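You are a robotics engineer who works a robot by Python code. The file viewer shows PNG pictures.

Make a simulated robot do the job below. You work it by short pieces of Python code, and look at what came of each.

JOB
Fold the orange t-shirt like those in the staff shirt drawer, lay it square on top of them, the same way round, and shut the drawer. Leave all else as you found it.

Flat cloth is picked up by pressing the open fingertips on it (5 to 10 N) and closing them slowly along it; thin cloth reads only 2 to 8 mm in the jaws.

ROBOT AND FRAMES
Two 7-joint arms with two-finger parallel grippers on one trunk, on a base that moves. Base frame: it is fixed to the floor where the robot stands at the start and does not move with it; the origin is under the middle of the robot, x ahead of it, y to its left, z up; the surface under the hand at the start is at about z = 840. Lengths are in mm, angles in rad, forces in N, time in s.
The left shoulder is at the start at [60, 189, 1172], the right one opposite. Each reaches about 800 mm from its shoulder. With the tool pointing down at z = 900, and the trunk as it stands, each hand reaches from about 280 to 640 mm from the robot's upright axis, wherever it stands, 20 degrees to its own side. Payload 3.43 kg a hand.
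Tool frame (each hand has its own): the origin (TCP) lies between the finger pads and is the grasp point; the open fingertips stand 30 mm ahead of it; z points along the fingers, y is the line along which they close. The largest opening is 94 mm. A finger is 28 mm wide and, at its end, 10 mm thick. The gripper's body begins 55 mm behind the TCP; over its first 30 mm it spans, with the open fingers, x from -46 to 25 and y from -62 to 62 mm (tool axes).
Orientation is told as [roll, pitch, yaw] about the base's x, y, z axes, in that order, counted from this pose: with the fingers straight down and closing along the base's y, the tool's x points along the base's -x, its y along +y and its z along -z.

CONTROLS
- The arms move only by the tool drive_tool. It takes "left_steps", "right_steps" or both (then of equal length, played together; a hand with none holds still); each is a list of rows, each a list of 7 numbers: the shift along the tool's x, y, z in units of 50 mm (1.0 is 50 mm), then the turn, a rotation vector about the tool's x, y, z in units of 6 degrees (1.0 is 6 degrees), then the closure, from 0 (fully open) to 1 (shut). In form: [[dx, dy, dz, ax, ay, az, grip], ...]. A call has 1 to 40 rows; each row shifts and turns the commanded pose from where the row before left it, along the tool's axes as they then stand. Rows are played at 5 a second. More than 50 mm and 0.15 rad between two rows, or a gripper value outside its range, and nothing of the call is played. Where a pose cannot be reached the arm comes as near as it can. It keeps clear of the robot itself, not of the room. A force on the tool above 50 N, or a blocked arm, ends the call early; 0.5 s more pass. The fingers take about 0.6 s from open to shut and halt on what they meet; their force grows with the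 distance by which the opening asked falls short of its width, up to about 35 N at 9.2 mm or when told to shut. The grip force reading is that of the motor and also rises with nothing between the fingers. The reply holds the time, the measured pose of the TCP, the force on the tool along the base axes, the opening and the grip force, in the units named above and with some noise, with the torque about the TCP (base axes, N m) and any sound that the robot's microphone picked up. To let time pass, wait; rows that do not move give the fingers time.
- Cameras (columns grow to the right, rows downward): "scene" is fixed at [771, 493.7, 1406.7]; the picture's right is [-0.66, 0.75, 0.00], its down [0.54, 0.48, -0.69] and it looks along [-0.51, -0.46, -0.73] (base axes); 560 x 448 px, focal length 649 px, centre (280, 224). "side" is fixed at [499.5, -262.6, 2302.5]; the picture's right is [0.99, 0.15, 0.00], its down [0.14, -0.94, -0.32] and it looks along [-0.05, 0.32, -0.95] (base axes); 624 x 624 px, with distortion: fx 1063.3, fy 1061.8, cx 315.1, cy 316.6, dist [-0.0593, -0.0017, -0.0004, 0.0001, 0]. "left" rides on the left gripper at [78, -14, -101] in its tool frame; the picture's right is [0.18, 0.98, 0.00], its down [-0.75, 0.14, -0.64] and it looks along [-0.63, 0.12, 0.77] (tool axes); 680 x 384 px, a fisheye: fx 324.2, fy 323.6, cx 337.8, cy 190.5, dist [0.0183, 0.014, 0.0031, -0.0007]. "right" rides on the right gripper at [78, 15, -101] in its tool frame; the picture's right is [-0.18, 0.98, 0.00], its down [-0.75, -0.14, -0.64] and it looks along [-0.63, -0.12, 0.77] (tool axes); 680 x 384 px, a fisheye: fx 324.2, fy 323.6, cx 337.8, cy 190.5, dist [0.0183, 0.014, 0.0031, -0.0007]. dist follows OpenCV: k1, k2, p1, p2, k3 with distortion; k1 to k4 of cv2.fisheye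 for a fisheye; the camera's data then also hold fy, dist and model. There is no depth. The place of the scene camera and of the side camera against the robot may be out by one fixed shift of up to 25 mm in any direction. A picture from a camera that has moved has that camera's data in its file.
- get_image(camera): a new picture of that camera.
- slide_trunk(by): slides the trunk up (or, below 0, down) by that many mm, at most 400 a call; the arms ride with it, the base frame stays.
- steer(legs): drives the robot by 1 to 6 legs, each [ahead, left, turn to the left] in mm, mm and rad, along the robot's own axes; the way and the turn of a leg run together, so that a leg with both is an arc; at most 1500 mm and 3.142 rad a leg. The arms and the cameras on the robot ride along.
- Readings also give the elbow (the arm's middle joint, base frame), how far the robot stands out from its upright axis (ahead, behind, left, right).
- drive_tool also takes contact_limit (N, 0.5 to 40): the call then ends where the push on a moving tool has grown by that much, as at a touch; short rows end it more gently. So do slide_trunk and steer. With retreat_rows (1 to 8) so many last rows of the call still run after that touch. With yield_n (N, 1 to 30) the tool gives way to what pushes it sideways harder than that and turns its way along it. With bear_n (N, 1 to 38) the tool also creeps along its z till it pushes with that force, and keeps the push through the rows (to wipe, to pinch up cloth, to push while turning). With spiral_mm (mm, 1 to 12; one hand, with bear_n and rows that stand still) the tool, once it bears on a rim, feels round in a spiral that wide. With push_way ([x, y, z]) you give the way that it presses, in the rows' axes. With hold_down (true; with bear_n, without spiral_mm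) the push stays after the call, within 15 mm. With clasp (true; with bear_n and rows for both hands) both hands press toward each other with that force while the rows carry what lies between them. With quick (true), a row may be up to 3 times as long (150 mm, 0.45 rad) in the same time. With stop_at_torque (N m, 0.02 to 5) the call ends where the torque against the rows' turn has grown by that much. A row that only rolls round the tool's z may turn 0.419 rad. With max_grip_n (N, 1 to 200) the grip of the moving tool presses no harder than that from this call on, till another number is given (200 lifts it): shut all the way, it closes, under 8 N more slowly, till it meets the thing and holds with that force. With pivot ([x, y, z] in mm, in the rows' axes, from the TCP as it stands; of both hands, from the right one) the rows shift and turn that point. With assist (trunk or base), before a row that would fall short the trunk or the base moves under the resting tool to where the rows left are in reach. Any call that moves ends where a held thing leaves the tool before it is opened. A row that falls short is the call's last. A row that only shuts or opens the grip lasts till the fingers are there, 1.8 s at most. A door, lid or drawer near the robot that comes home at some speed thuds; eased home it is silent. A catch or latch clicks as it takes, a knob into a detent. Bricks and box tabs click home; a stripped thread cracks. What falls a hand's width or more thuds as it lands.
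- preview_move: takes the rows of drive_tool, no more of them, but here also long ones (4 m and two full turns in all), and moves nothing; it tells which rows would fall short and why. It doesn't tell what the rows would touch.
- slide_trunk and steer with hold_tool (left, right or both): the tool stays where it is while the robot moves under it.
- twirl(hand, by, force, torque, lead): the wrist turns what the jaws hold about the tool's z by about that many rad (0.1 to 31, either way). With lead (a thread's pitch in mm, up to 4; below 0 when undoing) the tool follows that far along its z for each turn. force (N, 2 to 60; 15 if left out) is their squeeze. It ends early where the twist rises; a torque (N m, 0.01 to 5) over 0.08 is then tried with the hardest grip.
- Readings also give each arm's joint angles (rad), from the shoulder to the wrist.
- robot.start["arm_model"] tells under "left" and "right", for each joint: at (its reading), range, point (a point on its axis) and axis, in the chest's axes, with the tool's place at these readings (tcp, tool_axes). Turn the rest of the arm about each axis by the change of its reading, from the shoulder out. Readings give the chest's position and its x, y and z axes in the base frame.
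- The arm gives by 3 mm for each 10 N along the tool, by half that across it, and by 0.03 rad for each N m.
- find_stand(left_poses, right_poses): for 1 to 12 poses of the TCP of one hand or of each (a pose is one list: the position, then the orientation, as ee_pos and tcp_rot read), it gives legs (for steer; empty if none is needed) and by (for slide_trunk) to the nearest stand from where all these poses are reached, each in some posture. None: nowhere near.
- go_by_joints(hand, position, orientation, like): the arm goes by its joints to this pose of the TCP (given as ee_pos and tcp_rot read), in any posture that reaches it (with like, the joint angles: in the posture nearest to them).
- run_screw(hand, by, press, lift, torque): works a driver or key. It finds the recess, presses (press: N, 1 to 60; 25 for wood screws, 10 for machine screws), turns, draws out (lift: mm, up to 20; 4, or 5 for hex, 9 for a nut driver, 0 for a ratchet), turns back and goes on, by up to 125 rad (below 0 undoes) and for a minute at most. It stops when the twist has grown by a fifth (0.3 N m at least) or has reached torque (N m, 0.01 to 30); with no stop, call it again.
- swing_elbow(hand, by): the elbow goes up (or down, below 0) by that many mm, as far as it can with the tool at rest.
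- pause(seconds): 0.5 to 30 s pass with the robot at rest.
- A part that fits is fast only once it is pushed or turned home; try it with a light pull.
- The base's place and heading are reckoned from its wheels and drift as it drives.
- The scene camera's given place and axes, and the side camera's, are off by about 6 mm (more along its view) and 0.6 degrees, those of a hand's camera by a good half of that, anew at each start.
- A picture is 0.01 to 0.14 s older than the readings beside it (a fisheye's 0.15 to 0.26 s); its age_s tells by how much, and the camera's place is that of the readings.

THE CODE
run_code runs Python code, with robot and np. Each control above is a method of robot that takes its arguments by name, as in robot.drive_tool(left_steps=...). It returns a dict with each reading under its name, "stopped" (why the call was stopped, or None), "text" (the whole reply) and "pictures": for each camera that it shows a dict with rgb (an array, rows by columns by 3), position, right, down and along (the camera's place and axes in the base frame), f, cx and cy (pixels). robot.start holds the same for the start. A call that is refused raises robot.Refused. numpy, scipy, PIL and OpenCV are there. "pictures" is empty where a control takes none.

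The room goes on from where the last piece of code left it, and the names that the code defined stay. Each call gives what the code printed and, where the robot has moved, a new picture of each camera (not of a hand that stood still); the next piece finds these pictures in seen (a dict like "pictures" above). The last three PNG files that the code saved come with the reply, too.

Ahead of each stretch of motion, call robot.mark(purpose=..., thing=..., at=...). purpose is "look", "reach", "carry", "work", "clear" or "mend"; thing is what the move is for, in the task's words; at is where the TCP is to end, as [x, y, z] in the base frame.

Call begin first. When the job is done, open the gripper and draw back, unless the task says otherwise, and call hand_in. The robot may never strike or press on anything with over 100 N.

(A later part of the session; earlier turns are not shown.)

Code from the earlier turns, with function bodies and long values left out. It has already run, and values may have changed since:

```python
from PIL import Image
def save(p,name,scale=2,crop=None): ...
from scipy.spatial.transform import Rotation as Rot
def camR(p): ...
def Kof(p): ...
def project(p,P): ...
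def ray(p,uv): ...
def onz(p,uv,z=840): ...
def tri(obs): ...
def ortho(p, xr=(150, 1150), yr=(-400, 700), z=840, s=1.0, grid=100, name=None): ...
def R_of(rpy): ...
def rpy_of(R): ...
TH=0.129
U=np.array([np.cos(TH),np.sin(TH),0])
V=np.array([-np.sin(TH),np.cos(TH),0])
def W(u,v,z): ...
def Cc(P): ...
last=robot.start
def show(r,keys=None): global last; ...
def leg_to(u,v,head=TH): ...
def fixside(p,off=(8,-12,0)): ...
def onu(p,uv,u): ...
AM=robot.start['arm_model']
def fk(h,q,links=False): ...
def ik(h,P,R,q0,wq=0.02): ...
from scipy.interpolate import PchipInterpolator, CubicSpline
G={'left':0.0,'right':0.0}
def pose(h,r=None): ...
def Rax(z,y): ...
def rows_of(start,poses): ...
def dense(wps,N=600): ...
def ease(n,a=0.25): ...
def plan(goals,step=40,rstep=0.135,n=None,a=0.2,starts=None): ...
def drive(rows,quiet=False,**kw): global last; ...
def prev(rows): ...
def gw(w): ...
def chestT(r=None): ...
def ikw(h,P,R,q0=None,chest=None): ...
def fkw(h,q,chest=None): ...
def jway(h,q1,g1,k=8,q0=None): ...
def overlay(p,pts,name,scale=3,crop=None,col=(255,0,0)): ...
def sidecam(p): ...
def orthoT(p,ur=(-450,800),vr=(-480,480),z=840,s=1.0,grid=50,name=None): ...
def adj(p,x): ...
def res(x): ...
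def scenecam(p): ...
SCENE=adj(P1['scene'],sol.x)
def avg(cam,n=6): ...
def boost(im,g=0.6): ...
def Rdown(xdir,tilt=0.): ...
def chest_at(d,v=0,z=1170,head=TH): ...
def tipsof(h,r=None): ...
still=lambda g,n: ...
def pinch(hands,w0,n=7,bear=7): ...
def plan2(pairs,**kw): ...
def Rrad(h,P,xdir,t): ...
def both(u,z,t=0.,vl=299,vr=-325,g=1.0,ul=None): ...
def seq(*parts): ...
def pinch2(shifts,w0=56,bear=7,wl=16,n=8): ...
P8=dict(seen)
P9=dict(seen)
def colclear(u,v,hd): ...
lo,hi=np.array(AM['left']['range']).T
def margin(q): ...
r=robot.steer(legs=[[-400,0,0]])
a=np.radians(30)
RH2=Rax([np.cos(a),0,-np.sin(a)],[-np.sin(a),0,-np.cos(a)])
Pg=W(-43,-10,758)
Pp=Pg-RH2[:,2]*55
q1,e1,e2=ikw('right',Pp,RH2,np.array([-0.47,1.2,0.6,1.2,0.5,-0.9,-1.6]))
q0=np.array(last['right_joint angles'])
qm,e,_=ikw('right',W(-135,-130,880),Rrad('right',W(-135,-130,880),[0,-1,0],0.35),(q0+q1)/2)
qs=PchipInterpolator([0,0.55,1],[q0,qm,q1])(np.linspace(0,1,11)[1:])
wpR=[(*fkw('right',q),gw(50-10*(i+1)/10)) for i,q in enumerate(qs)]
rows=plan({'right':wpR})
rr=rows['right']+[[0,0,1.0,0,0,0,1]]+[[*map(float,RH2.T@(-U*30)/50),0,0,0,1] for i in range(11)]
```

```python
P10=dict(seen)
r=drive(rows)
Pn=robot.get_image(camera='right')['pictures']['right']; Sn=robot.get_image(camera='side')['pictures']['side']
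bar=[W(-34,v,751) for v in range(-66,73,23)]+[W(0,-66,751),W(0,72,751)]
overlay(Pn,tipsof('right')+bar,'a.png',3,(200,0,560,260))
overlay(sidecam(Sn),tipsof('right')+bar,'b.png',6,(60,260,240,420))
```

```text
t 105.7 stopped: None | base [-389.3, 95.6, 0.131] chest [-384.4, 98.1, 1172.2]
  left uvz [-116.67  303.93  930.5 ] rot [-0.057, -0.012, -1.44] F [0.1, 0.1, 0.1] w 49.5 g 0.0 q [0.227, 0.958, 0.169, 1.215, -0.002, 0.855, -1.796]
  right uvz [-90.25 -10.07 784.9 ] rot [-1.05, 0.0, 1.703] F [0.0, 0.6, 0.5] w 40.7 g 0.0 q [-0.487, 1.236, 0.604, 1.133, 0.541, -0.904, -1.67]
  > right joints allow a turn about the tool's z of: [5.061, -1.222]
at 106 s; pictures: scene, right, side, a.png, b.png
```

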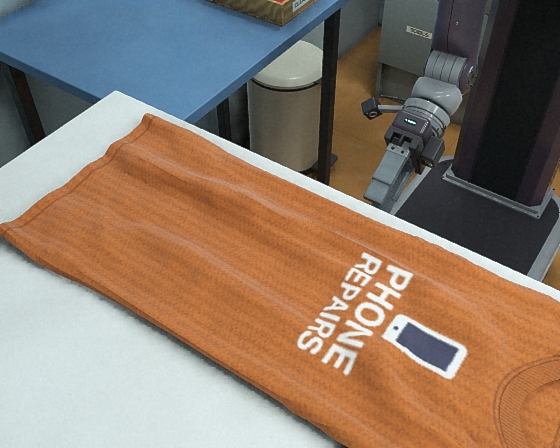

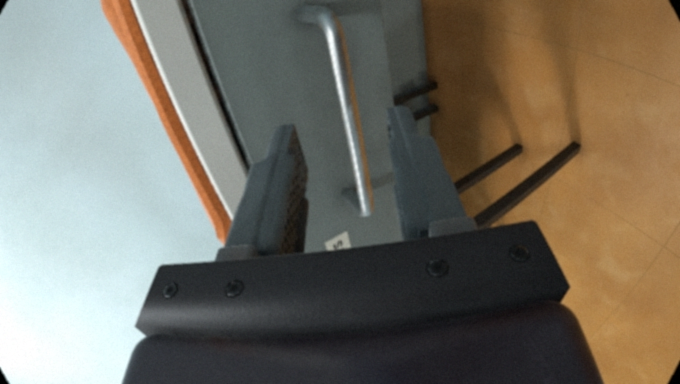

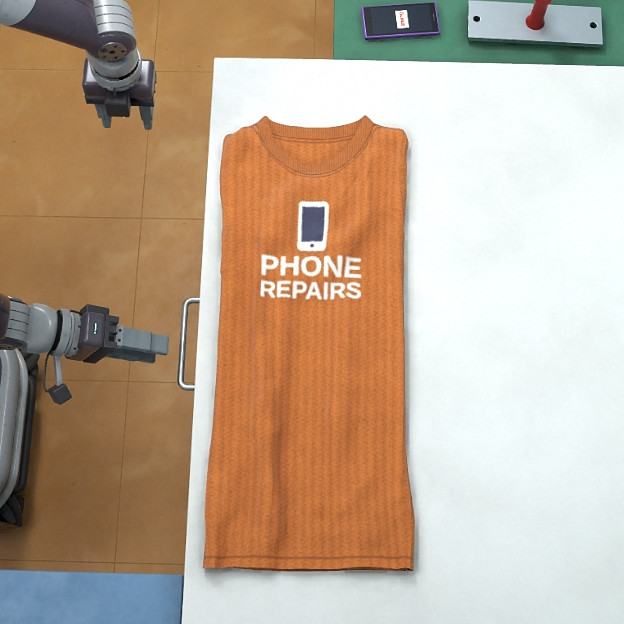

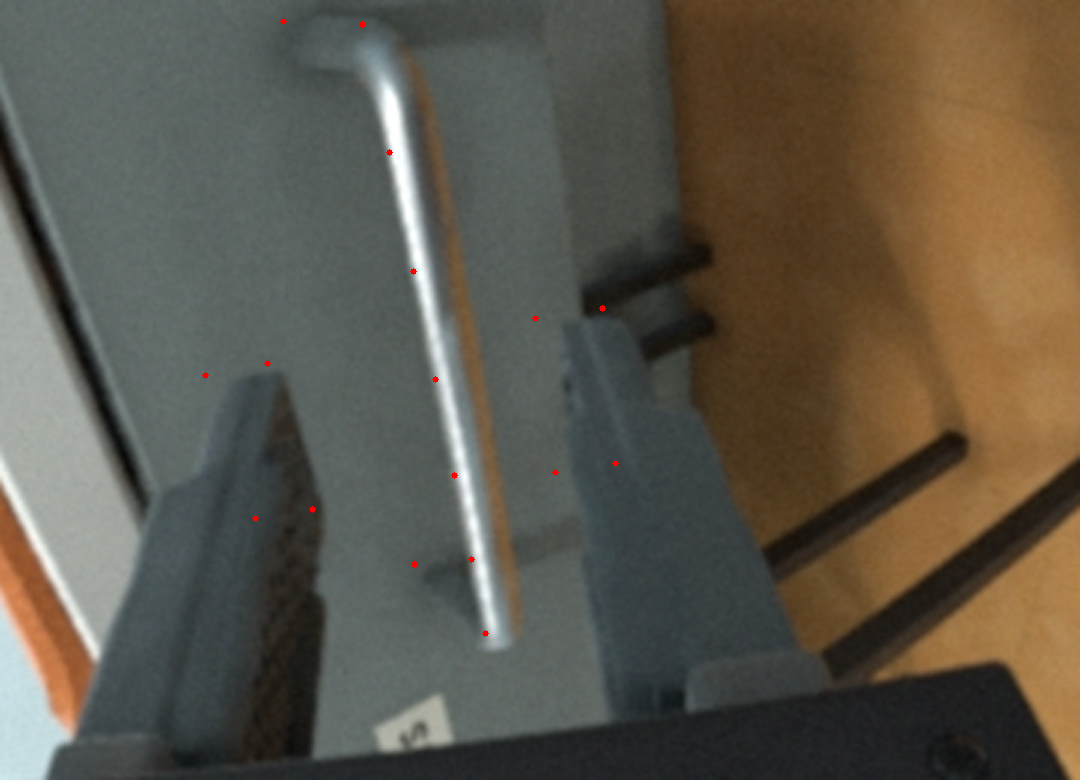

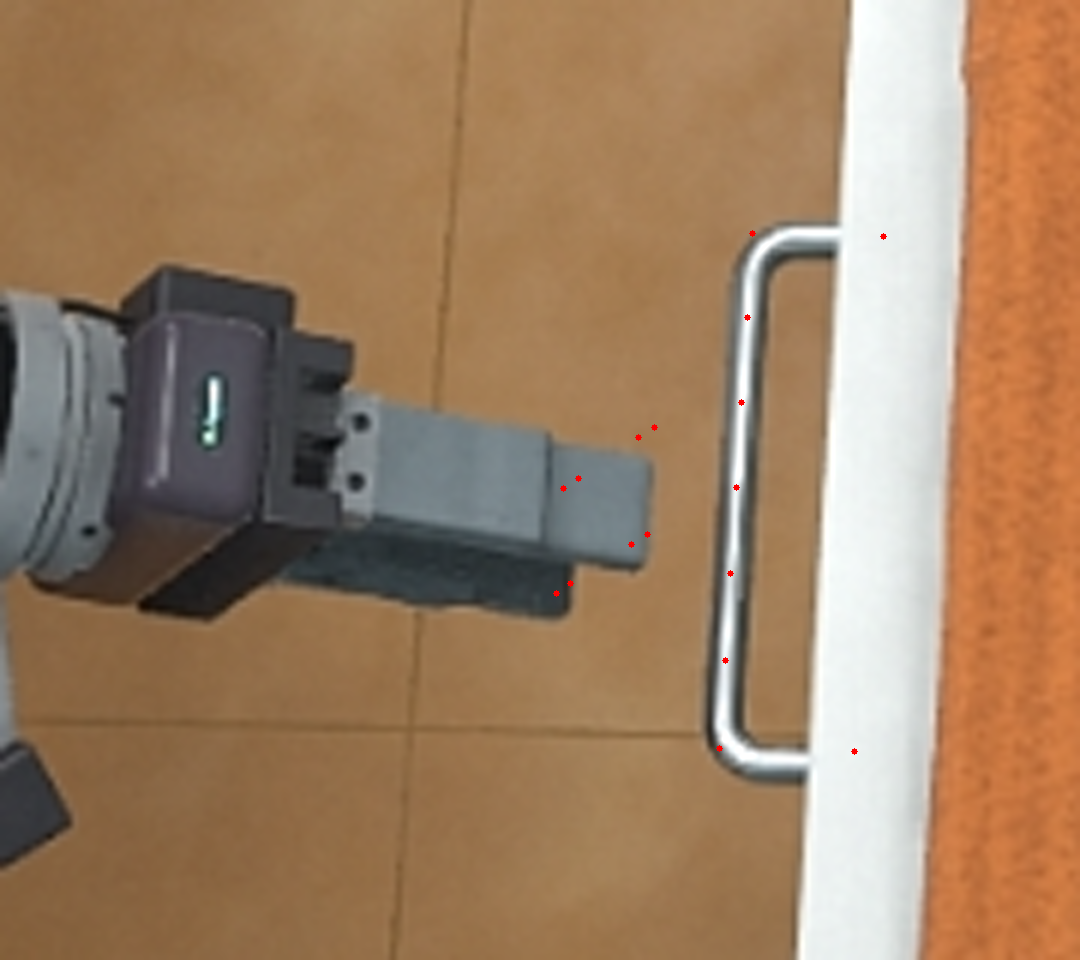

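```python
Pg=W(-45,-10,757)
rows=plan({'right':[(Pg,RH2,gw(40))]},step=18)
rows['right']+=[[0,0,0,0,0,0,1.0]]
r=drive(rows)
if not r['stopped'] and r['right_width']>6 and r['right_finger_force']>20:
    robot.mark(purpose='work',thing='staff shirt drawer',at=W(-467,-10,758).tolist())
    r=drive(plan({'right':[(W(-245,-10,757),RH2,1.0)]},step=24,a=0.3),yield_n=8)
    if not r['stopped']:
        r=robot.steer(legs=[[-250,0,0]],contact_limit=14); show(r)
```

```text
t 107.8 stopped: None | base [-389.3, 95.6, 0.131] chest [-384.1, 98.2, 1172.2]
  left uvz [-116.66  304.03  930.5 ] rot [-0.057, -0.012, -1.44] F [-0.1, -0.2, -0.2] w 49.5 g 0.1 q [0.227, 0.956, 0.169, 1.216, -0.002, 0.855, -1.796]
  right uvz [-45.32 -10.46 756.3 ] rot [-1.046, 0.005, 1.702] F [-1.5, 0.8, 0.3] w 9.7 g 34.9 q [-0.436, 1.45, 0.456, 0.916, 0.56, -0.766, -1.77]
  > right joints allow a turn about the tool's z of: [5.061, -1.222]
t 110.4 stopped: None | base [-389.3, 95.6, 0.131] chest [-382.5, 97.2, 1172.2]
  left uvz [-116.07  303.15  930.3 ] rot [-0.057, -0.012, -1.44] F [0.0, 0.0, 0.2] w 49.5 g 0.0 q [0.227, 0.953, 0.171, 1.22, -0.002, 0.852, -1.798]
  right uvz [-238.83  -11.98  757.7 ] rot [-1.053, 0.01, 1.695] F [15.8, -7.5, 0.2] w 9.7 g 34.9 q [-0.775, 1.182, 0.84, 1.328, 0.721, -1.21, -1.426]
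  > right joints allow a turn about the tool's z of: [4.538, -1.571]
t 116.3 stopped: stopped in leg 1: the force on the tool changed by as much as was asked; the commanded pose now lies on the row's line, as far along as the tool got | base [-616.8, 67.1, 0.138] chest [-612.6, 67.4, 1172.2]
  left uvz [-347.54  304.34  930.3 ] rot [-0.058, -0.012, -1.436] F [-0.1, 0.2, 0.1] w 49.5 g 0.0 q [0.227, 0.96, 0.168, 1.213, -0.002, 0.857, -1.796]
  right uvz [-468.55  -12.12  757.8 ] rot [-1.056, 0.012, 1.696] F [-0.4, -0.5, 0.5] w 9.7 g 35.1 q [-0.77, 1.185, 0.84, 1.325, 0.717, -1.211, -1.428]
  > stopped in leg 1: the force on the tool changed by as much as was asked; the commanded pose now lies on the row's line, as far along as the tool got
at 116 s; pictures: scene, right, left, side
```

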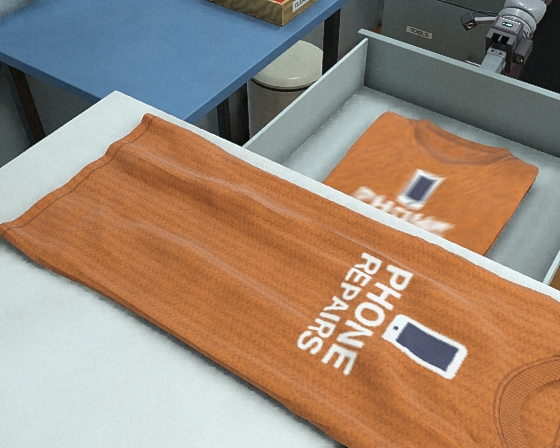

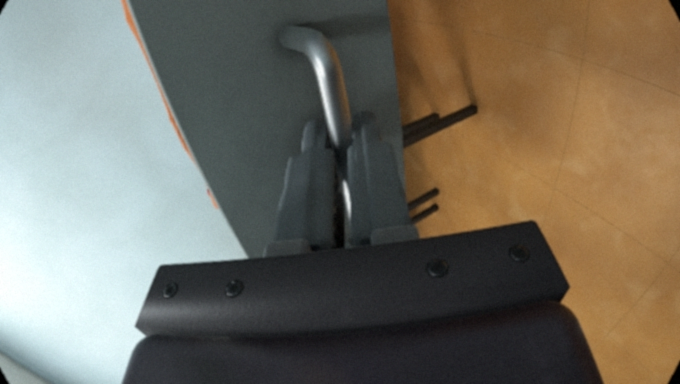

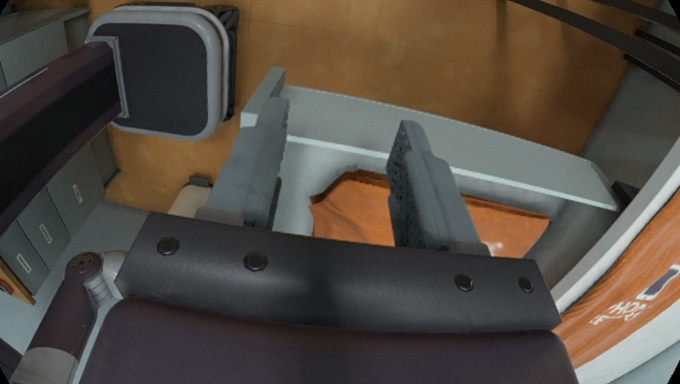

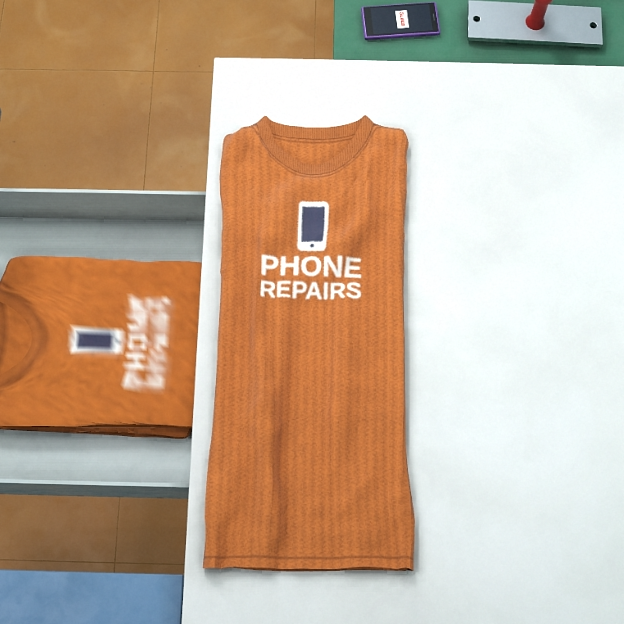

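```python
show(last); print(G)
P11={c:robot.get_image(camera=c)['pictures'][c] for c in ('left','side','scene')}
save(boost(P11['left']['rgb'],0.75),'a.png',4,(280,120,640,300))
orthoT(P11['left'],(-450,80),(-120,260),z=738,s=2.4,name='b.png')
orthoT(sidecam(P11['side']),(-400,400),(-400,400),z=850,s=1.5,name='c.png')
```

```text
t 116.3 stopped: stopped in leg 1: the force on the tool changed by as much as was asked; the commanded pose now lies on the row's line, as far along as the tool got | base [-616.8, 67.1, 0.138] chest [-612.6, 67.4, 1172.2]
  left uvz [-347.54  304.34  930.3 ] rot [-0.058, -0.012, -1.436] F [-0.1, 0.2, 0.1] w 49.5 g 0.0 q [0.227, 0.96, 0.168, 1.213, -0.002, 0.857, -1.796]
  right uvz [-468.55  -12.12  757.8 ] rot [-1.056, 0.012, 1.696] F [-0.4, -0.5, 0.5] w 9.7 g 35.1 q [-0.77, 1.185, 0.84, 1.325, 0.717, -1.211, -1.428]
  > stopped in leg 1: the force on the tool changed by as much as was asked; the commanded pose now lies on the row's line, as far along as the tool got
{'left': 0.46808510638297873, 'right': 1.0}
at 116 s; pictures: a.png, b.png, c.png
```

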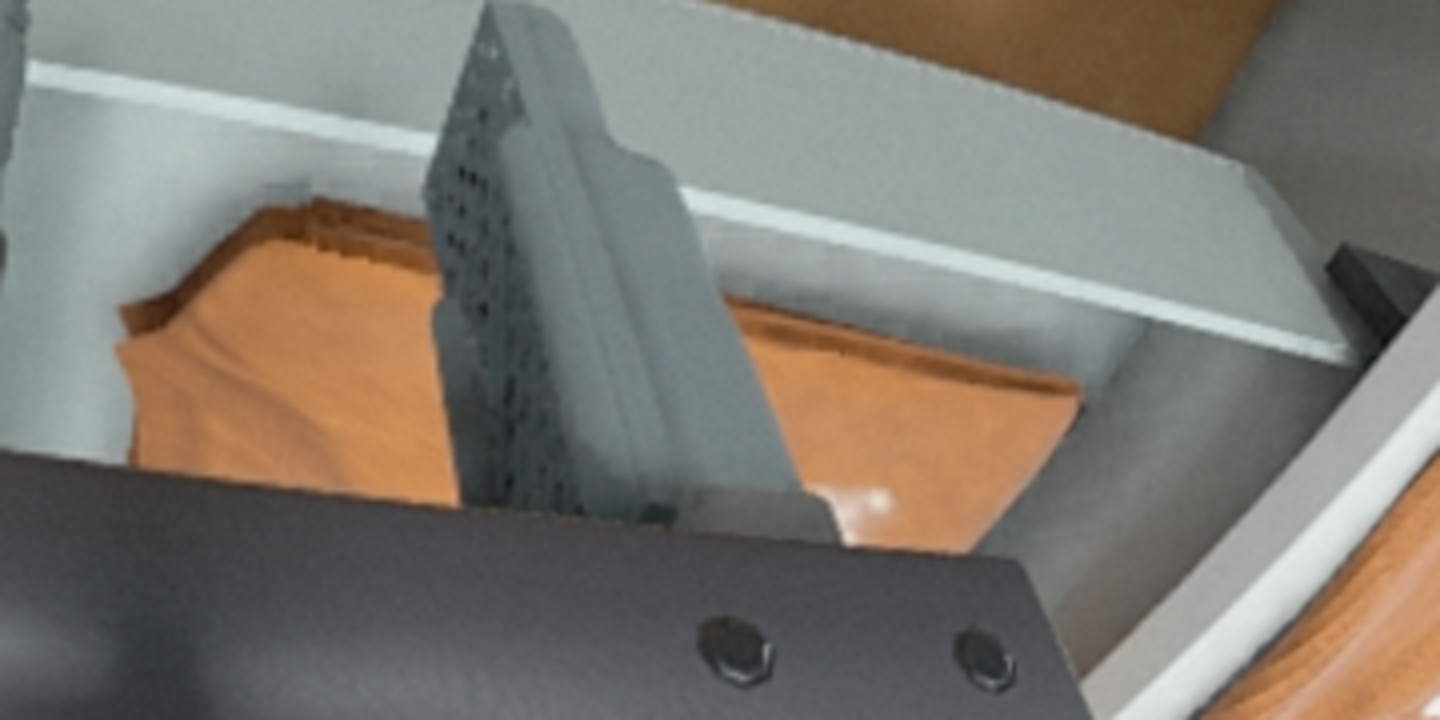

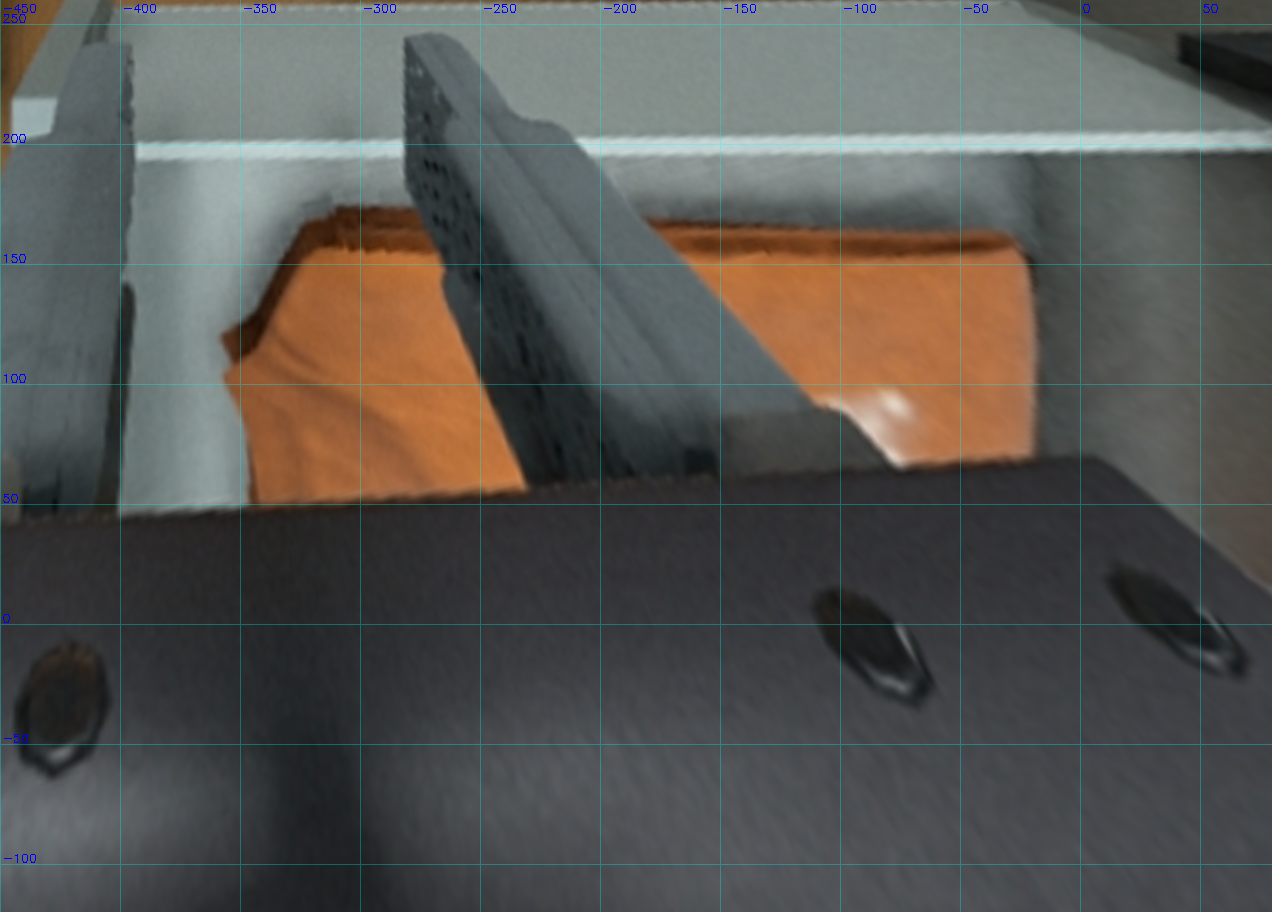

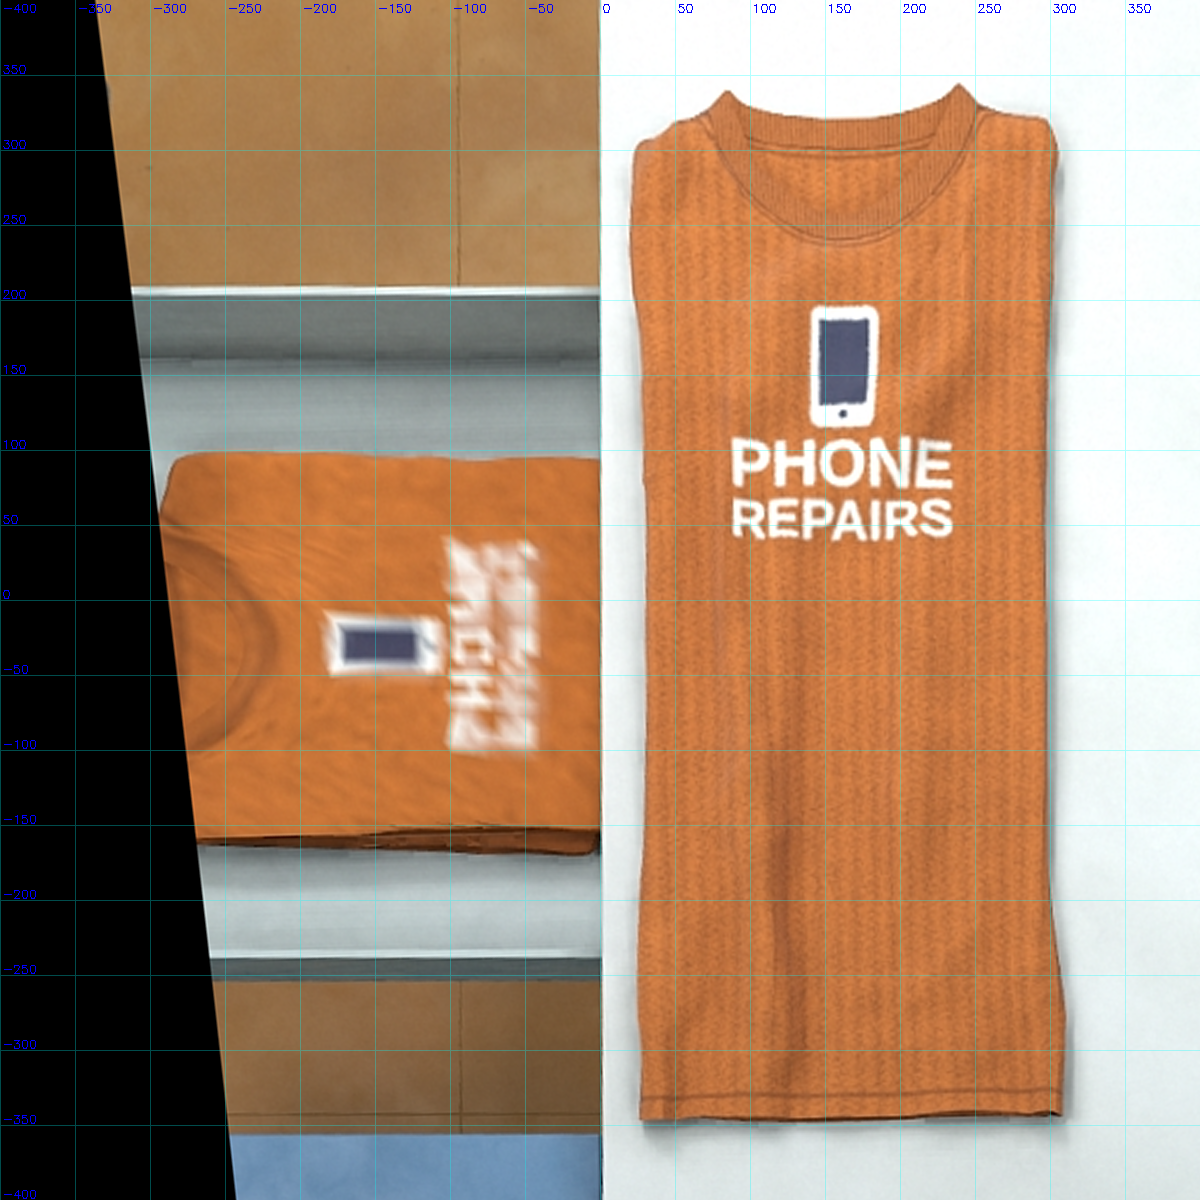

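```python
def Ryaw(h,phi,t=0.,ch=None):
    "ridge turned by phi from the u axis; camera on the outer side; lean t ahead (+u)"
    x=np.array([np.cos(phi),np.sin(phi),0])*(1 if h=='left' else -1)
    R=Rdown(x,0)
    return Rot.from_rotvec(-V*t).as_matrix()@R
def chk(nm,ch,cu,cv,z,phi,half,tl,tr,q=None):
    d=np.array([np.cos(phi),np.sin(phi)])*half
    q=q or [np.array([0,1.3,.1,.9,0,.7,-2.7+phi]),np.array([-.6,1,.3,1.3,0,.5,.3-phi])]
    ql,e1,e2=ikw('left',W(cu+d[0],cv+d[1],z),Ryaw('left',phi,tl),q[0],ch)
    qr,e3,e4=ikw('right',W(cu-d[0],cv-d[1],z),Ryaw('right',phi,tr),q[1],ch)
    wl=fk('left',ql,True)[2]; wr=fk('right',qr,True)[2]
    print(nm,'L',ql,round(e1,1),round(np.linalg.norm(wl[5]-wl[1])),'R',qr,round(e3,1),round(np.linalg.norm(wr[5]-wr[1])))
for hd,v,d in [(-0.4,40,400),(-0.45,50,400)]:
    print(hd,v,d,'clear',round(colclear(-d,v,hd)))
    chk('pick',chest_at(d,v,1200,TH+hd),163,-6,872,0,90,0.05,0)
    for zc in (1340,1380,1415):
        for cu in (163,100,50):
            chk(f'top {zc} {cu}',chest_at(d,v,zc,TH+hd),cu,-6,1235,0,90,0.1,0.05)
for d in (590,620):
    for zc in (1220,1260,1290):
        chk(f'start {d} {zc}',chest_at(d,5,zc),-365,5,1105,np.pi/2,90,0.1,0.1)
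        chk(f'end {d} {zc}',chest_at(d,5,zc),-40,5,795,np.pi/2,90,0.12,0.12)
```

```text
-0.4 40 400 clear 33
pick L [ 0.04  1.39  0.05  0.81 -0.02  0.85 -2.76] 0.0 565 R [-0.7   1.2   0.17  1.05  0.    0.72  0.3 ] 0.0 530
top 1340 163 L [ 0.03  0.97 -0.22  1.28 -0.04  0.95 -2.75] 6.7 531 R [-0.7   0.88 -0.21  1.45 -0.02  0.95  0.31] 3.3 506
top 1340 100 L [-0.02  0.69  0.08  1.36 -0.05  0.92 -2.7 ] 0.0 494 R [-0.75  0.53  0.17  1.52 -0.02  0.87  0.36] 0.0 457
top 1340 50 L [-0.06  0.53  0.13  1.58 -0.06  0.81 -2.64] 0.0 449 R [-0.79  0.39  0.21  1.72 -0.03  0.77  0.41] 0.0 412
top 1380 163 L [ 0.03  1.06 -0.22  1.23 -0.04  0.95 -2.75] 2.6 537 R [-0.7   0.8   0.12  1.24 -0.02  0.94  0.32] 0.0 509
top 1380 100 L [-0.02  0.73  0.12  1.38 -0.05  0.82 -2.69] 0.0 487 R [-0.75  0.58  0.21  1.53 -0.02  0.77  0.36] 0.0 450
top 1380 50 L [-0.06  0.58  0.18  1.59 -0.07  0.7  -2.63] 0.0 442 R [-0.79  0.44  0.26  1.73 -0.03  0.66  0.41] 0.0 404
top 1415 163 L [ 0.03  1.02  0.04  1.04 -0.04  0.95 -2.75] 0.0 542 R [-0.7   0.85  0.15  1.24 -0.02  0.86  0.32] 0.0 506
top 1415 100 L [-0.02  0.78  0.16  1.37 -0.06  0.74 -2.68] 0.0 484 R [-0.75  0.64  0.24  1.53 -0.03  0.69  0.37] 0.0 447
top 1415 50 L [-0.06  0.64  0.22  1.58 -0.08  0.62 -2.62] 0.0 439 R [-0.79  0.5   0.3   1.72 -0.03  0.57  0.42] 0.0 400
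-0.45 50 400 clear 31
pick L [ 0.08  1.35  0.07  0.85 -0.02  0.82 -2.75] 0.0 560 R [-0.72  1.22  0.15  1.01  0.    0.75  0.27] 0.0 536
top 1340 163 L [ 0.07  0.96 -0.22  1.3  -0.04  0.95 -2.74] 5.8 528 R [-0.73  0.89 -0.21  1.43 -0.02  0.95  0.29] 4.2 509
top 1340 100 L [ 0.02  0.67  0.08  1.39 -0.05  0.91 -2.68] 0.0 488 R [-0.77  0.55  0.16  1.49 -0.02  0.89  0.33] 0.0 463
top 1340 50 L [-0.03  0.52  0.14  1.61 -0.06  0.8  -2.62] 0.0 444 R [-0.8   0.4   0.21  1.7  -0.02  0.78  0.37] 0.0 417
top 1380 163 L [ 0.07  1.05 -0.22  1.25 -0.04  0.95 -2.74] 1.6 535 R [-0.73  0.87  0.    1.27 -0.02  0.95  0.29] 0.0 515
top 1380 100 L [ 0.02  0.71  0.13  1.4  -0.06  0.81 -2.67] 0.0 482 R [-0.77  0.6   0.2   1.5  -0.02  0.78  0.33] 0.0 456
top 1380 50 L [-0.03  0.57  0.18  1.61 -0.07  0.69 -2.61] 0.0 437 R [-0.8   0.46  0.26  1.71 -0.03  0.67  0.38] 0.0 409
top 1415 163 L [ 0.07  0.99  0.05  1.08 -0.05  0.93 -2.73] 0.0 537 R [-0.73  0.87  0.13  1.2  -0.02  0.88  0.29] 0.0 513
top 1415 100 L [ 0.02  0.76  0.16  1.4  -0.06  0.73 -2.67] 0.0 479 R [-0.77  0.66  0.24  1.5  -0.02  0.7   0.33] 0.0 452
top 1415 50 L [-0.03  0.62  0.22  1.6  -0.08  0.61 -2.6 ] 0.0 434 R [-0.8   0.52  0.3   1.7  -0.03  0.58  0.38] 0.0 405
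start 590 1220 L [-0.59 -0.2   0.3   2.56 -0.14  0.41 -0.86] 0.0 197 R [-0.6  -0.2   0.29  2.56 -0.14  0.41 -0.84] 0.0 198
end 590 1220 L [-0.21  1.35  0.26  1.02 -0.06  0.4  -1.31] 0.0 526 R [-0.21  1.35  0.25  1.02 -0.06  0.4  -1.3 ] 0.0 526
start 590 1260 L [-0.59 -0.11  0.42  2.54 -0.26  0.21 -0.72] 0.0 182 R [-0.6  -0.15  0.49  2.49 -0.24  0.24 -0.74] 0.0 183
end 590 1260 L [-0.21  1.5   0.22  0.89 -0.06  0.41 -1.31] 0.0 544 R [-0.21  1.5   0.21  0.9  -0.06  0.41 -1.3 ] 0.0 544
start 590 1290 L [-0.59 -0.2   0.75  2.37 -0.35  0.16 -0.63] 0.0 177 R [-0.6  -0.23  0.78  2.34 -0.32  0.18 -0.65] 0.0 178
end 590 1290 L [-0.21  1.63  0.17  0.78 -0.06  0.44 -1.31] 0.0 559 R [-0.21  1.64  0.15  0.8  -0.06  0.44 -1.31] 0.0 559
start 620 1220 L [-0.51 -0.08  0.22  2.51 -0.12  0.4  -0.95] 0.0 220 R [-0.52 -0.12  0.29  2.47 -0.12  0.42 -0.95] 0.0 221
end 620 1220 L [-0.2   1.47  0.16  0.86 -0.04  0.54 -1.34] 0.0 553 R [-0.2   1.48  0.15  0.87 -0.05  0.54 -1.33] 0.0 553
start 620 1260 L [-0.51 -0.01  0.36  2.48 -0.21  0.23 -0.86] 0.0 207 R [-0.52 -0.06  0.44  2.43 -0.2   0.25 -0.86] 0.0 208
end 620 1260 L [-0.2   1.65  0.1   0.71 -0.04  0.57 -1.34] 0.0 570 R [-0.2   1.66  0.08  0.72 -0.04  0.56 -1.34] 0.0 570
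start 620 1290 L [-0.51 -0.06  0.63  2.34 -0.32  0.15 -0.75] 0.0 202 R [-0.52 -0.1   0.68  2.31 -0.29  0.17 -0.77] 0.0 203
end 620 1290 L [-0.2   1.84  0.    0.56 -0.04  0.63 -1.35] 0.0 584 R [-0.2   1.84 -0.02  0.57 -0.04  0.63 -1.34] 0.0 585
at 116 s; pictures: none, as the robot has not moved
```

```python
HD=-0.42; DS,VS=402,45
zc=last['chest position'][2]
chS=chest_at(DS,VS,zc,TH+HD); print('clear',colclear(-DS,VS,HD))
RLh=Ryaw('left',0,0.06); RRh=Ryaw('right',0,0)
qL,e1,_=ikw('left',W(250,-5,925),RLh,np.array([0,1.3,.1,.9,0,.7,-2.7]),chS)
qR,e2,_=ikw('right',W(76,-5,925),RRh,np.array([-.6,1,.3,1.3,0,.5,.3]),chS); print(qL,e1,qR,e2)
P,R=pose('right'); Pb=P-R[:,2]*45
qb,_,_=ikw('right',Pb,R)
Pm=W(-535,10,865)
qm,e,_=ikw('right',Pm,Rrad('right',Pm,[-.75,-.65,0],0.3),(qb+qR)/2); print(qb,qm,e)
qs=PchipInterpolator([0,0.5,1],[qb,qm,qR])(np.linspace(0,1,11)[1:])
wpR=[(Pb,R,gw(40))]+[(*fkw('right',q),gw(40+24*(i+1)/10)) for i,q in enumerate(qs)]
for p,r_,g in wpR: print(Cc(p),'tip',Cc(p+r_[:,2]*30),'cam',Cc(p+r_@np.array([78,15,-101])))
wpL=[(*fkw('left',qL),gw(64))]; print('left',Cc(wpL[0][0]))
G['right']=gw(40)
rows=plan({'right':wpR,'left':wpL},a=0.12)
G['right']=1.0
rows['right']=still(gw(40),1)+rows['right']; rows['left']=still(G['left'],1)+rows['left']
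print(len(rows['right'])); pv=prev(rows)
```

```text
clear 37.01314976366446
[ 0.05  1.16  0.06  0.97 -0.03  0.89 -2.76] 2.825706435601784e-05 [-0.71  1.04  0.14  1.11  0.    0.85  0.29] 0.00012133412584924693
[-0.89  1.09  0.9   1.44  0.81 -1.25 -1.35] [-0.59  0.57  0.64  1.89  0.   -0.26 -0.12] 0.00018778923341613787
[-507.72  -11.71  779.95] tip [-481.61  -11.99  765.18] cam [-603.31  -88.9   817.56]
[-508.36    3.01  799.23] tip [-485.98    5.81  779.45] cam [-602.57  -76.95  834.49]
[-514.61   14.2   820.41] tip [-496.39   19.69  797.22] cam [-608.89  -64.41  858.4 ]
[-521.91   18.7   840.39] tip [-507.7    25.61  814.89] cam [-616.    -55.58  886.67]
[-528.07   16.17  855.89] tip [-517.43   22.84  828.64] cam [-621.12  -50.31  914.48]
[-534.96    9.99  864.98] tip [-527.61   14.95  836.32] cam [-625.54  -44.47  938.06]
[-533.39   11.84  872.47] tip [-528.89   14.89  842.96] cam [-620.45  -29.07  957.67]
[-513.94   28.74  883.16] tip [-511.38   30.52  853.32] cam [-598.02   -0.73  975.75]
[-483.81   59.21  896.57] tip [-482.49   60.17  866.62] cam [-565.48   37.83  993.45]
[-452.7   101.43  911.31] tip [-452.17  101.85  881.32] cam [-532.25   83.95 1010.69]
[-432.13  152.81  923.89] tip [-432.2   152.78  893.89] cam [-509.18  134.43 1025.07]
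left [-273.59  224.52  923.49]
21
every row is in reach
at 116 s; pictures: scene, side
```

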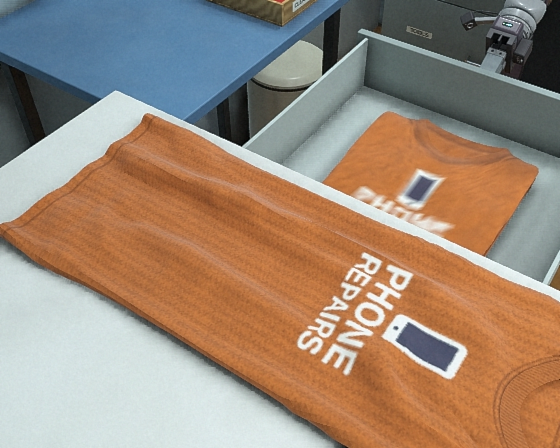

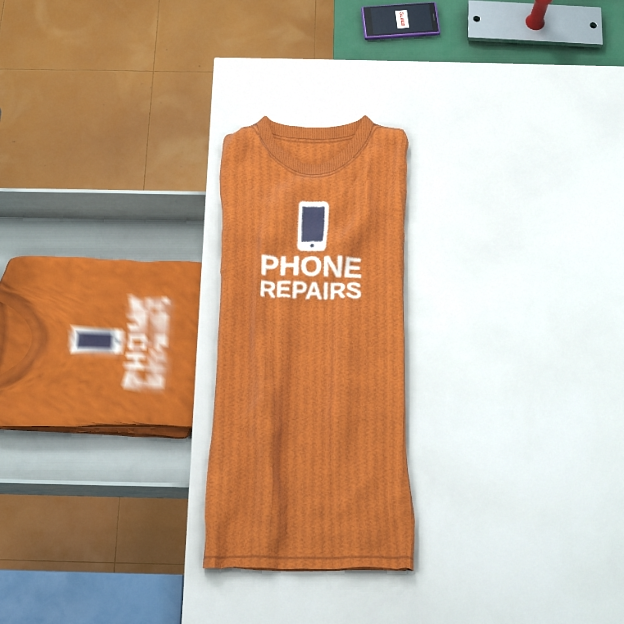

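```python
robot.mark(purpose='reach',thing='orange t-shirt, middle fold line at both edges',at=W(76,-5,872).tolist())
r=drive(rows)
if not r['stopped']:
    leg=leg_to(-DS-4,VS,TH+HD+0.003); print(leg)
    r=robot.steer(legs=[leg]); show(r); print(Cc(last['chest position']))
```

```text
t 122.0 stopped: None | base [-616.8, 67.1, 0.138] chest [-612.0, 67.7, 1169.9]
  left uvz [-272.58  223.02  923.1 ] rot [-0.003, 0.061, -2.587] F [-0.2, -0.3, 0.1] w 64.4 g 0.0 q [0.044, 1.155, 0.042, 1.0, -0.033, 0.888, -2.744]
  right uvz [-432.81  152.24  923.2 ] rot [-0.002, 0.004, 0.553] F [0.2, 0.1, 0.2] w 63.7 g 0.1 q [-0.707, 0.962, 0.284, 1.028, -0.003, 0.867, 0.288]
  > left joints allow a turn about the tool's z of: [0.175, -5.76]
  > right joints allow a turn about the tool's z of: [2.618, -3.142]
[470.7066160343665, 141.7661138483854, -0.426]
t 125.1 stopped: None | base [-132.4, 166.2, -0.299] chest [-131.8, 168.1, 1169.9]
  left uvz [253.33 -14.61 924.6 ] rot [-0.002, 0.063, -3.014] F [0.1, 0.3, 0.0] w 64.4 g 0.0 q [0.044, 1.15, 0.044, 1.004, -0.033, 0.885, -2.744]
  right uvz [ 78.1  -12.05 924.3 ] rot [-0.004, 0.002, 0.126] F [-0.3, 0.2, 0.7] w 63.7 g 0.1 q [-0.709, 0.96, 0.286, 1.03, -0.003, 0.866, 0.29]
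[-398.01   39.63 1169.9 ]
at 125 s; pictures: scene, right, left, side
```

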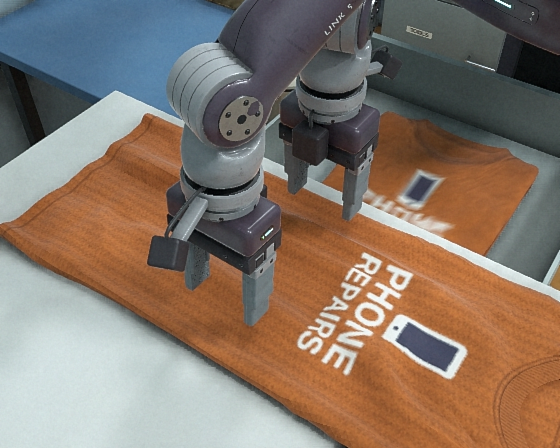

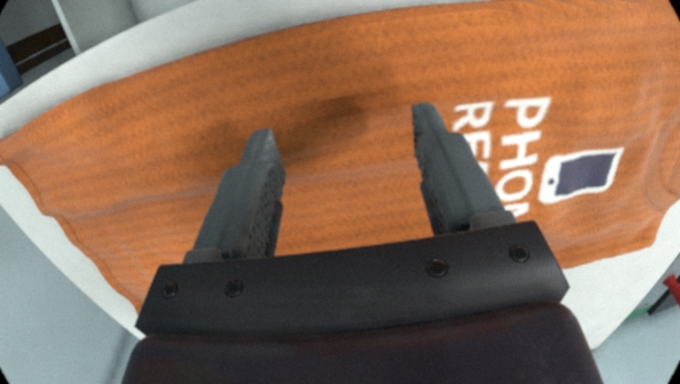

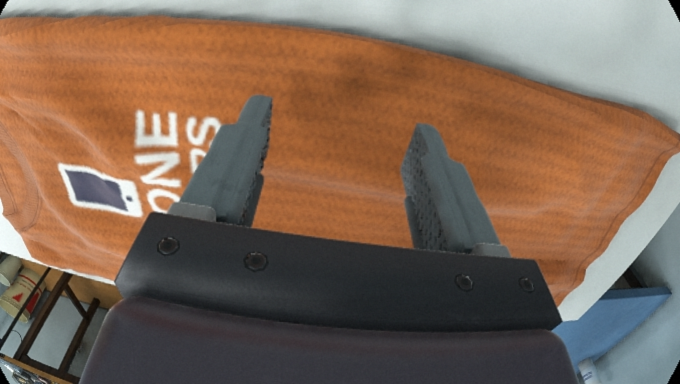

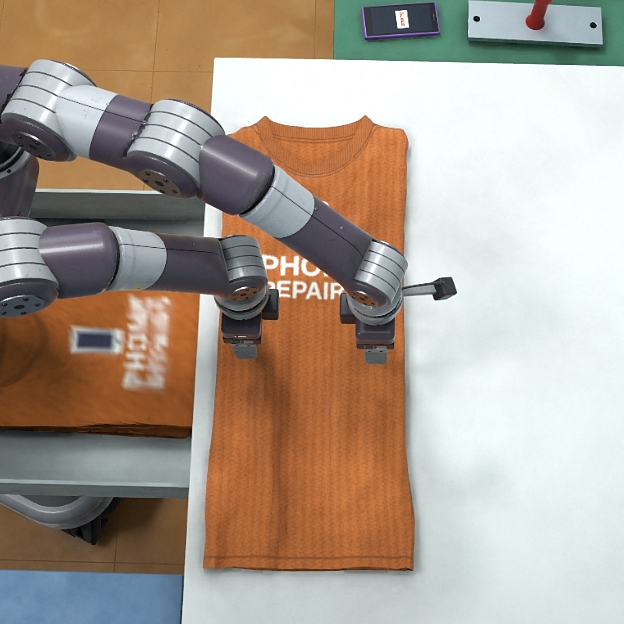

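```python
P12=dict(seen)
T=tipsof('left')+tipsof('right')
overlay(sidecam(P12['side']),T,'a.png',7,(210,300,410,390))
overlay(scenecam(P12['scene']),T,'b.png',5,(160,150,400,340))
a=orthoT(P12['left'],(0,350),(-200,200),z=848,s=2)
b=orthoT(P12['right'],(0,350),(-200,200),z=851,s=2)
Image.fromarray(np.hstack([a,b])).save('c.png')
```

```text
at 125 s; pictures: a.png, b.png, c.png
```

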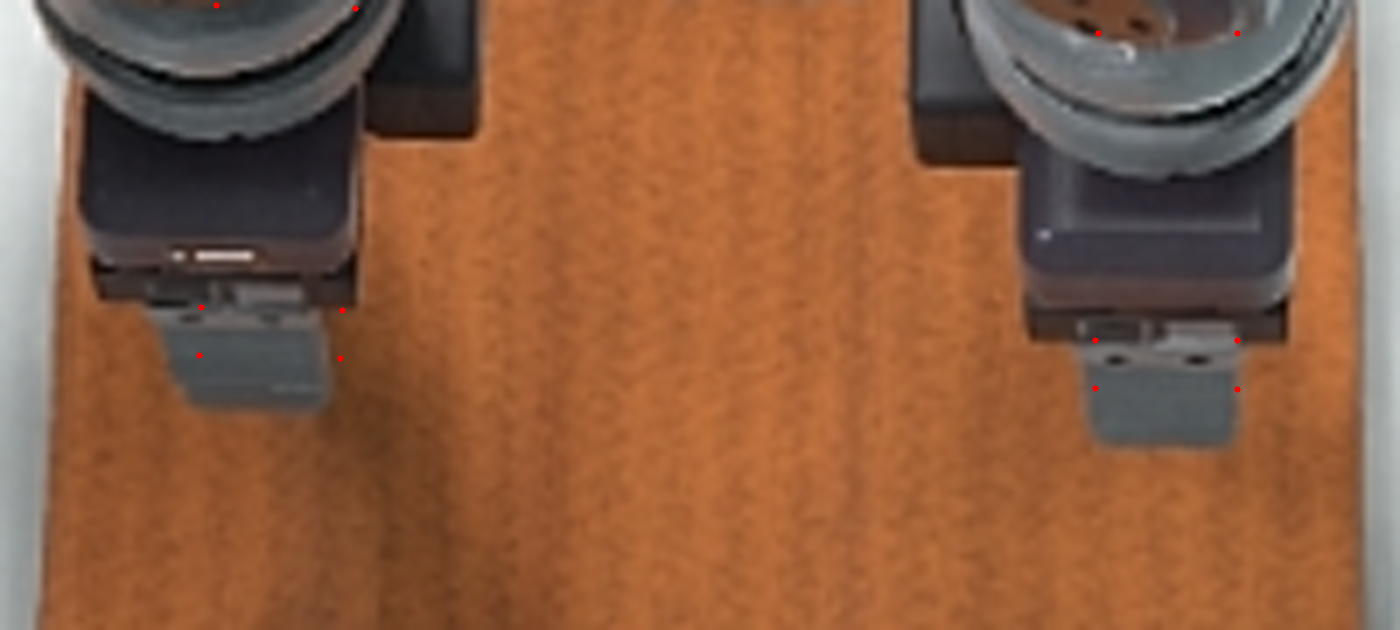

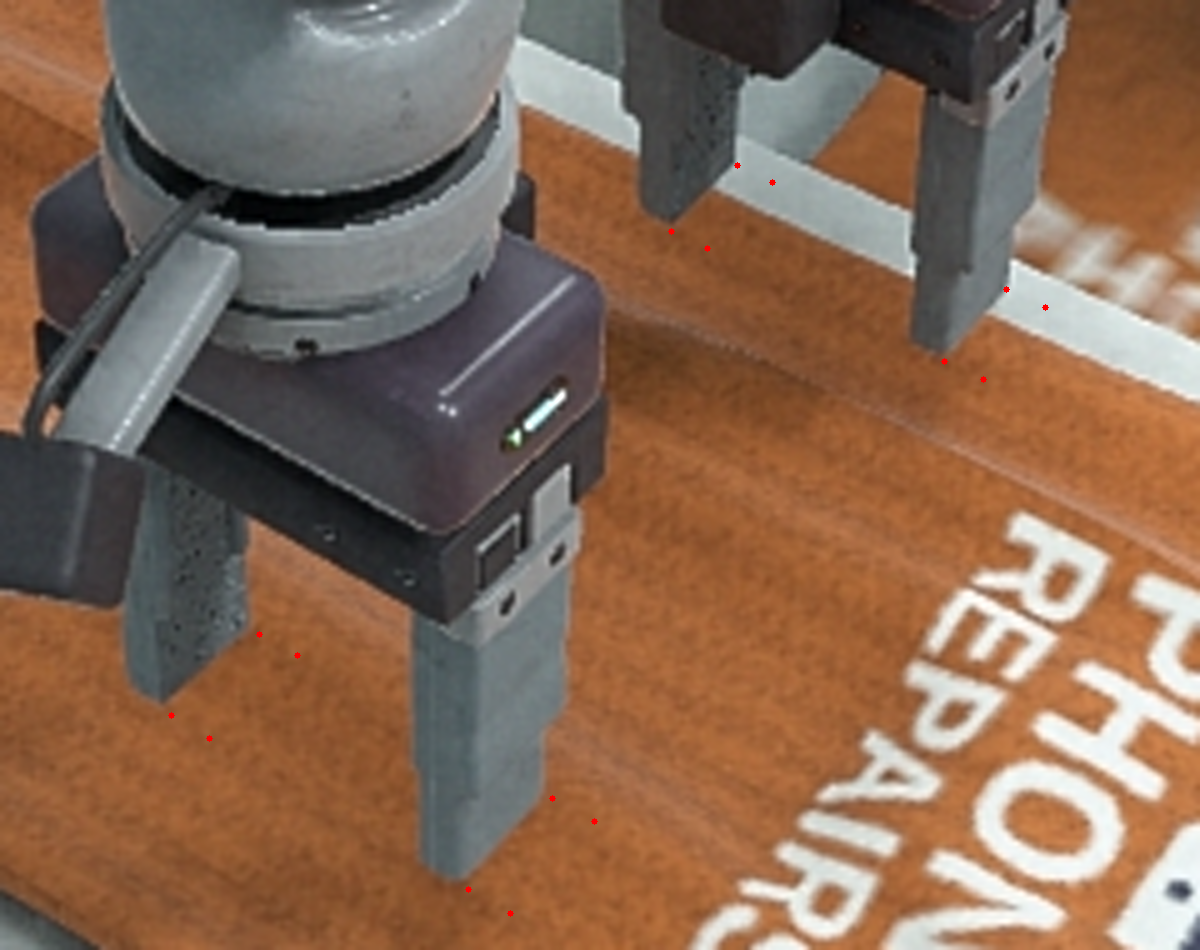

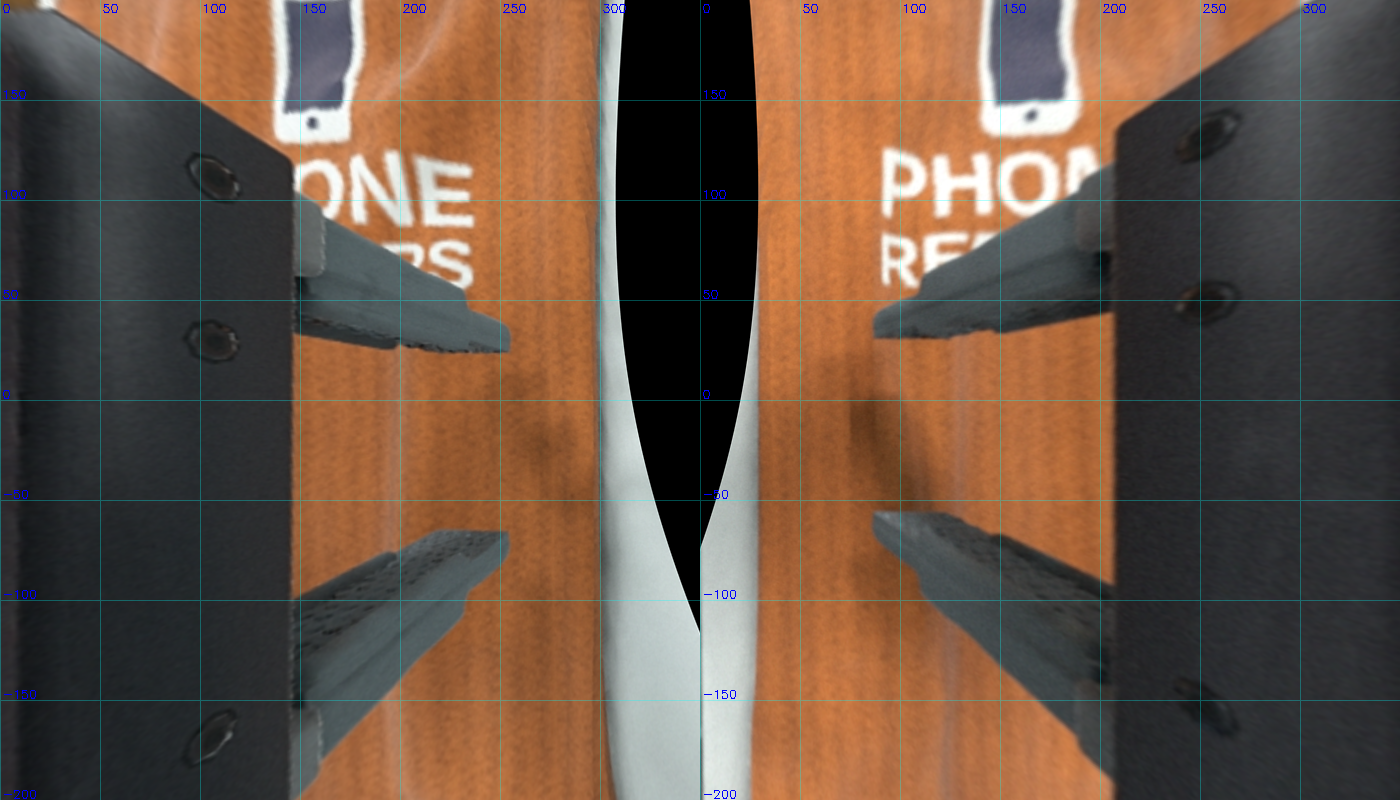

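```python
robot.mark(purpose='reach',thing='orange t-shirt, middle fold line at both edges',at=W(76,3,872).tolist())
RLh=Ryaw('left',0,0.05)
rows=plan({'left':[(W(250,3,882),RLh,gw(64))],'right':[(W(76,3,882),RRh,gw(64))]},step=16)
pv=prev(rows)
if 'every row' in pv['text']:
    r=drive(rows,quiet=True)
    r=drive({'left':still(gw(64),5),'right':still(gw(64),5)},bear_n=8)
    if not r['stopped']:
        robot.mark(purpose='work',thing='orange t-shirt, fold in half',at=W(76,3,872).tolist())
        ws=[56,48,40,32,24]
        rows={h:[[0,0,0,0,0,0,float(gw(w))] for w in ws]+still(1,2) for h in ('left','right')}
        r=drive(rows,bear_n=8)
```

```text
every row is in reach
t 127.8 stopped: None | base [-132.4, 166.2, -0.299] chest [-131.8, 167.7, 1170.0]
  left uvz [251.41   2.48 870.3 ] rot [0.002, 0.049, -3.014] F [-1.3, 0.7, 8.2] w 63.5 g 0.1 q [0.077, 1.243, 0.075, 0.969, -0.021, 0.806, -2.782]
  right uvz [ 77.74   3.03 873.2 ] rot [-0.002, -0.002, 0.124] F [-0.4, 0.0, 8.3] w 63.7 g 0.1 q [-0.737, 1.093, 0.288, 0.949, -0.005, 0.81, 0.319]
  > left joints allow a turn about the tool's z of: [0.175, -5.76]
  > right joints allow a turn about the tool's z of: [2.618, -3.316]
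t 134.9 stopped: None | base [-132.3, 166.2, -0.299] chest [-131.6, 167.8, 1169.8]
  left uvz [252.61   2.42 870.7 ] rot [0.002, 0.047, -3.014] F [-0.1, -1.4, 7.8] w 8.1 g 7.9 q [0.077, 1.248, 0.073, 0.962, -0.019, 0.815, -2.782]
  right uvz [ 78.33   2.95 873.7 ] rot [0.003, -0.007, 0.127] F [-0.3, 1.3, 7.4] w 8.5 g 33.7 q [-0.735, 1.087, 0.29, 0.953, 0.002, 0.803, 0.311]
  > left joints allow a turn about the tool's z of: [0.175, -5.76]
  > right joints allow a turn about the tool's z of: [2.618, -3.316]
at 135 s; pictures: scene, right, left, side
```

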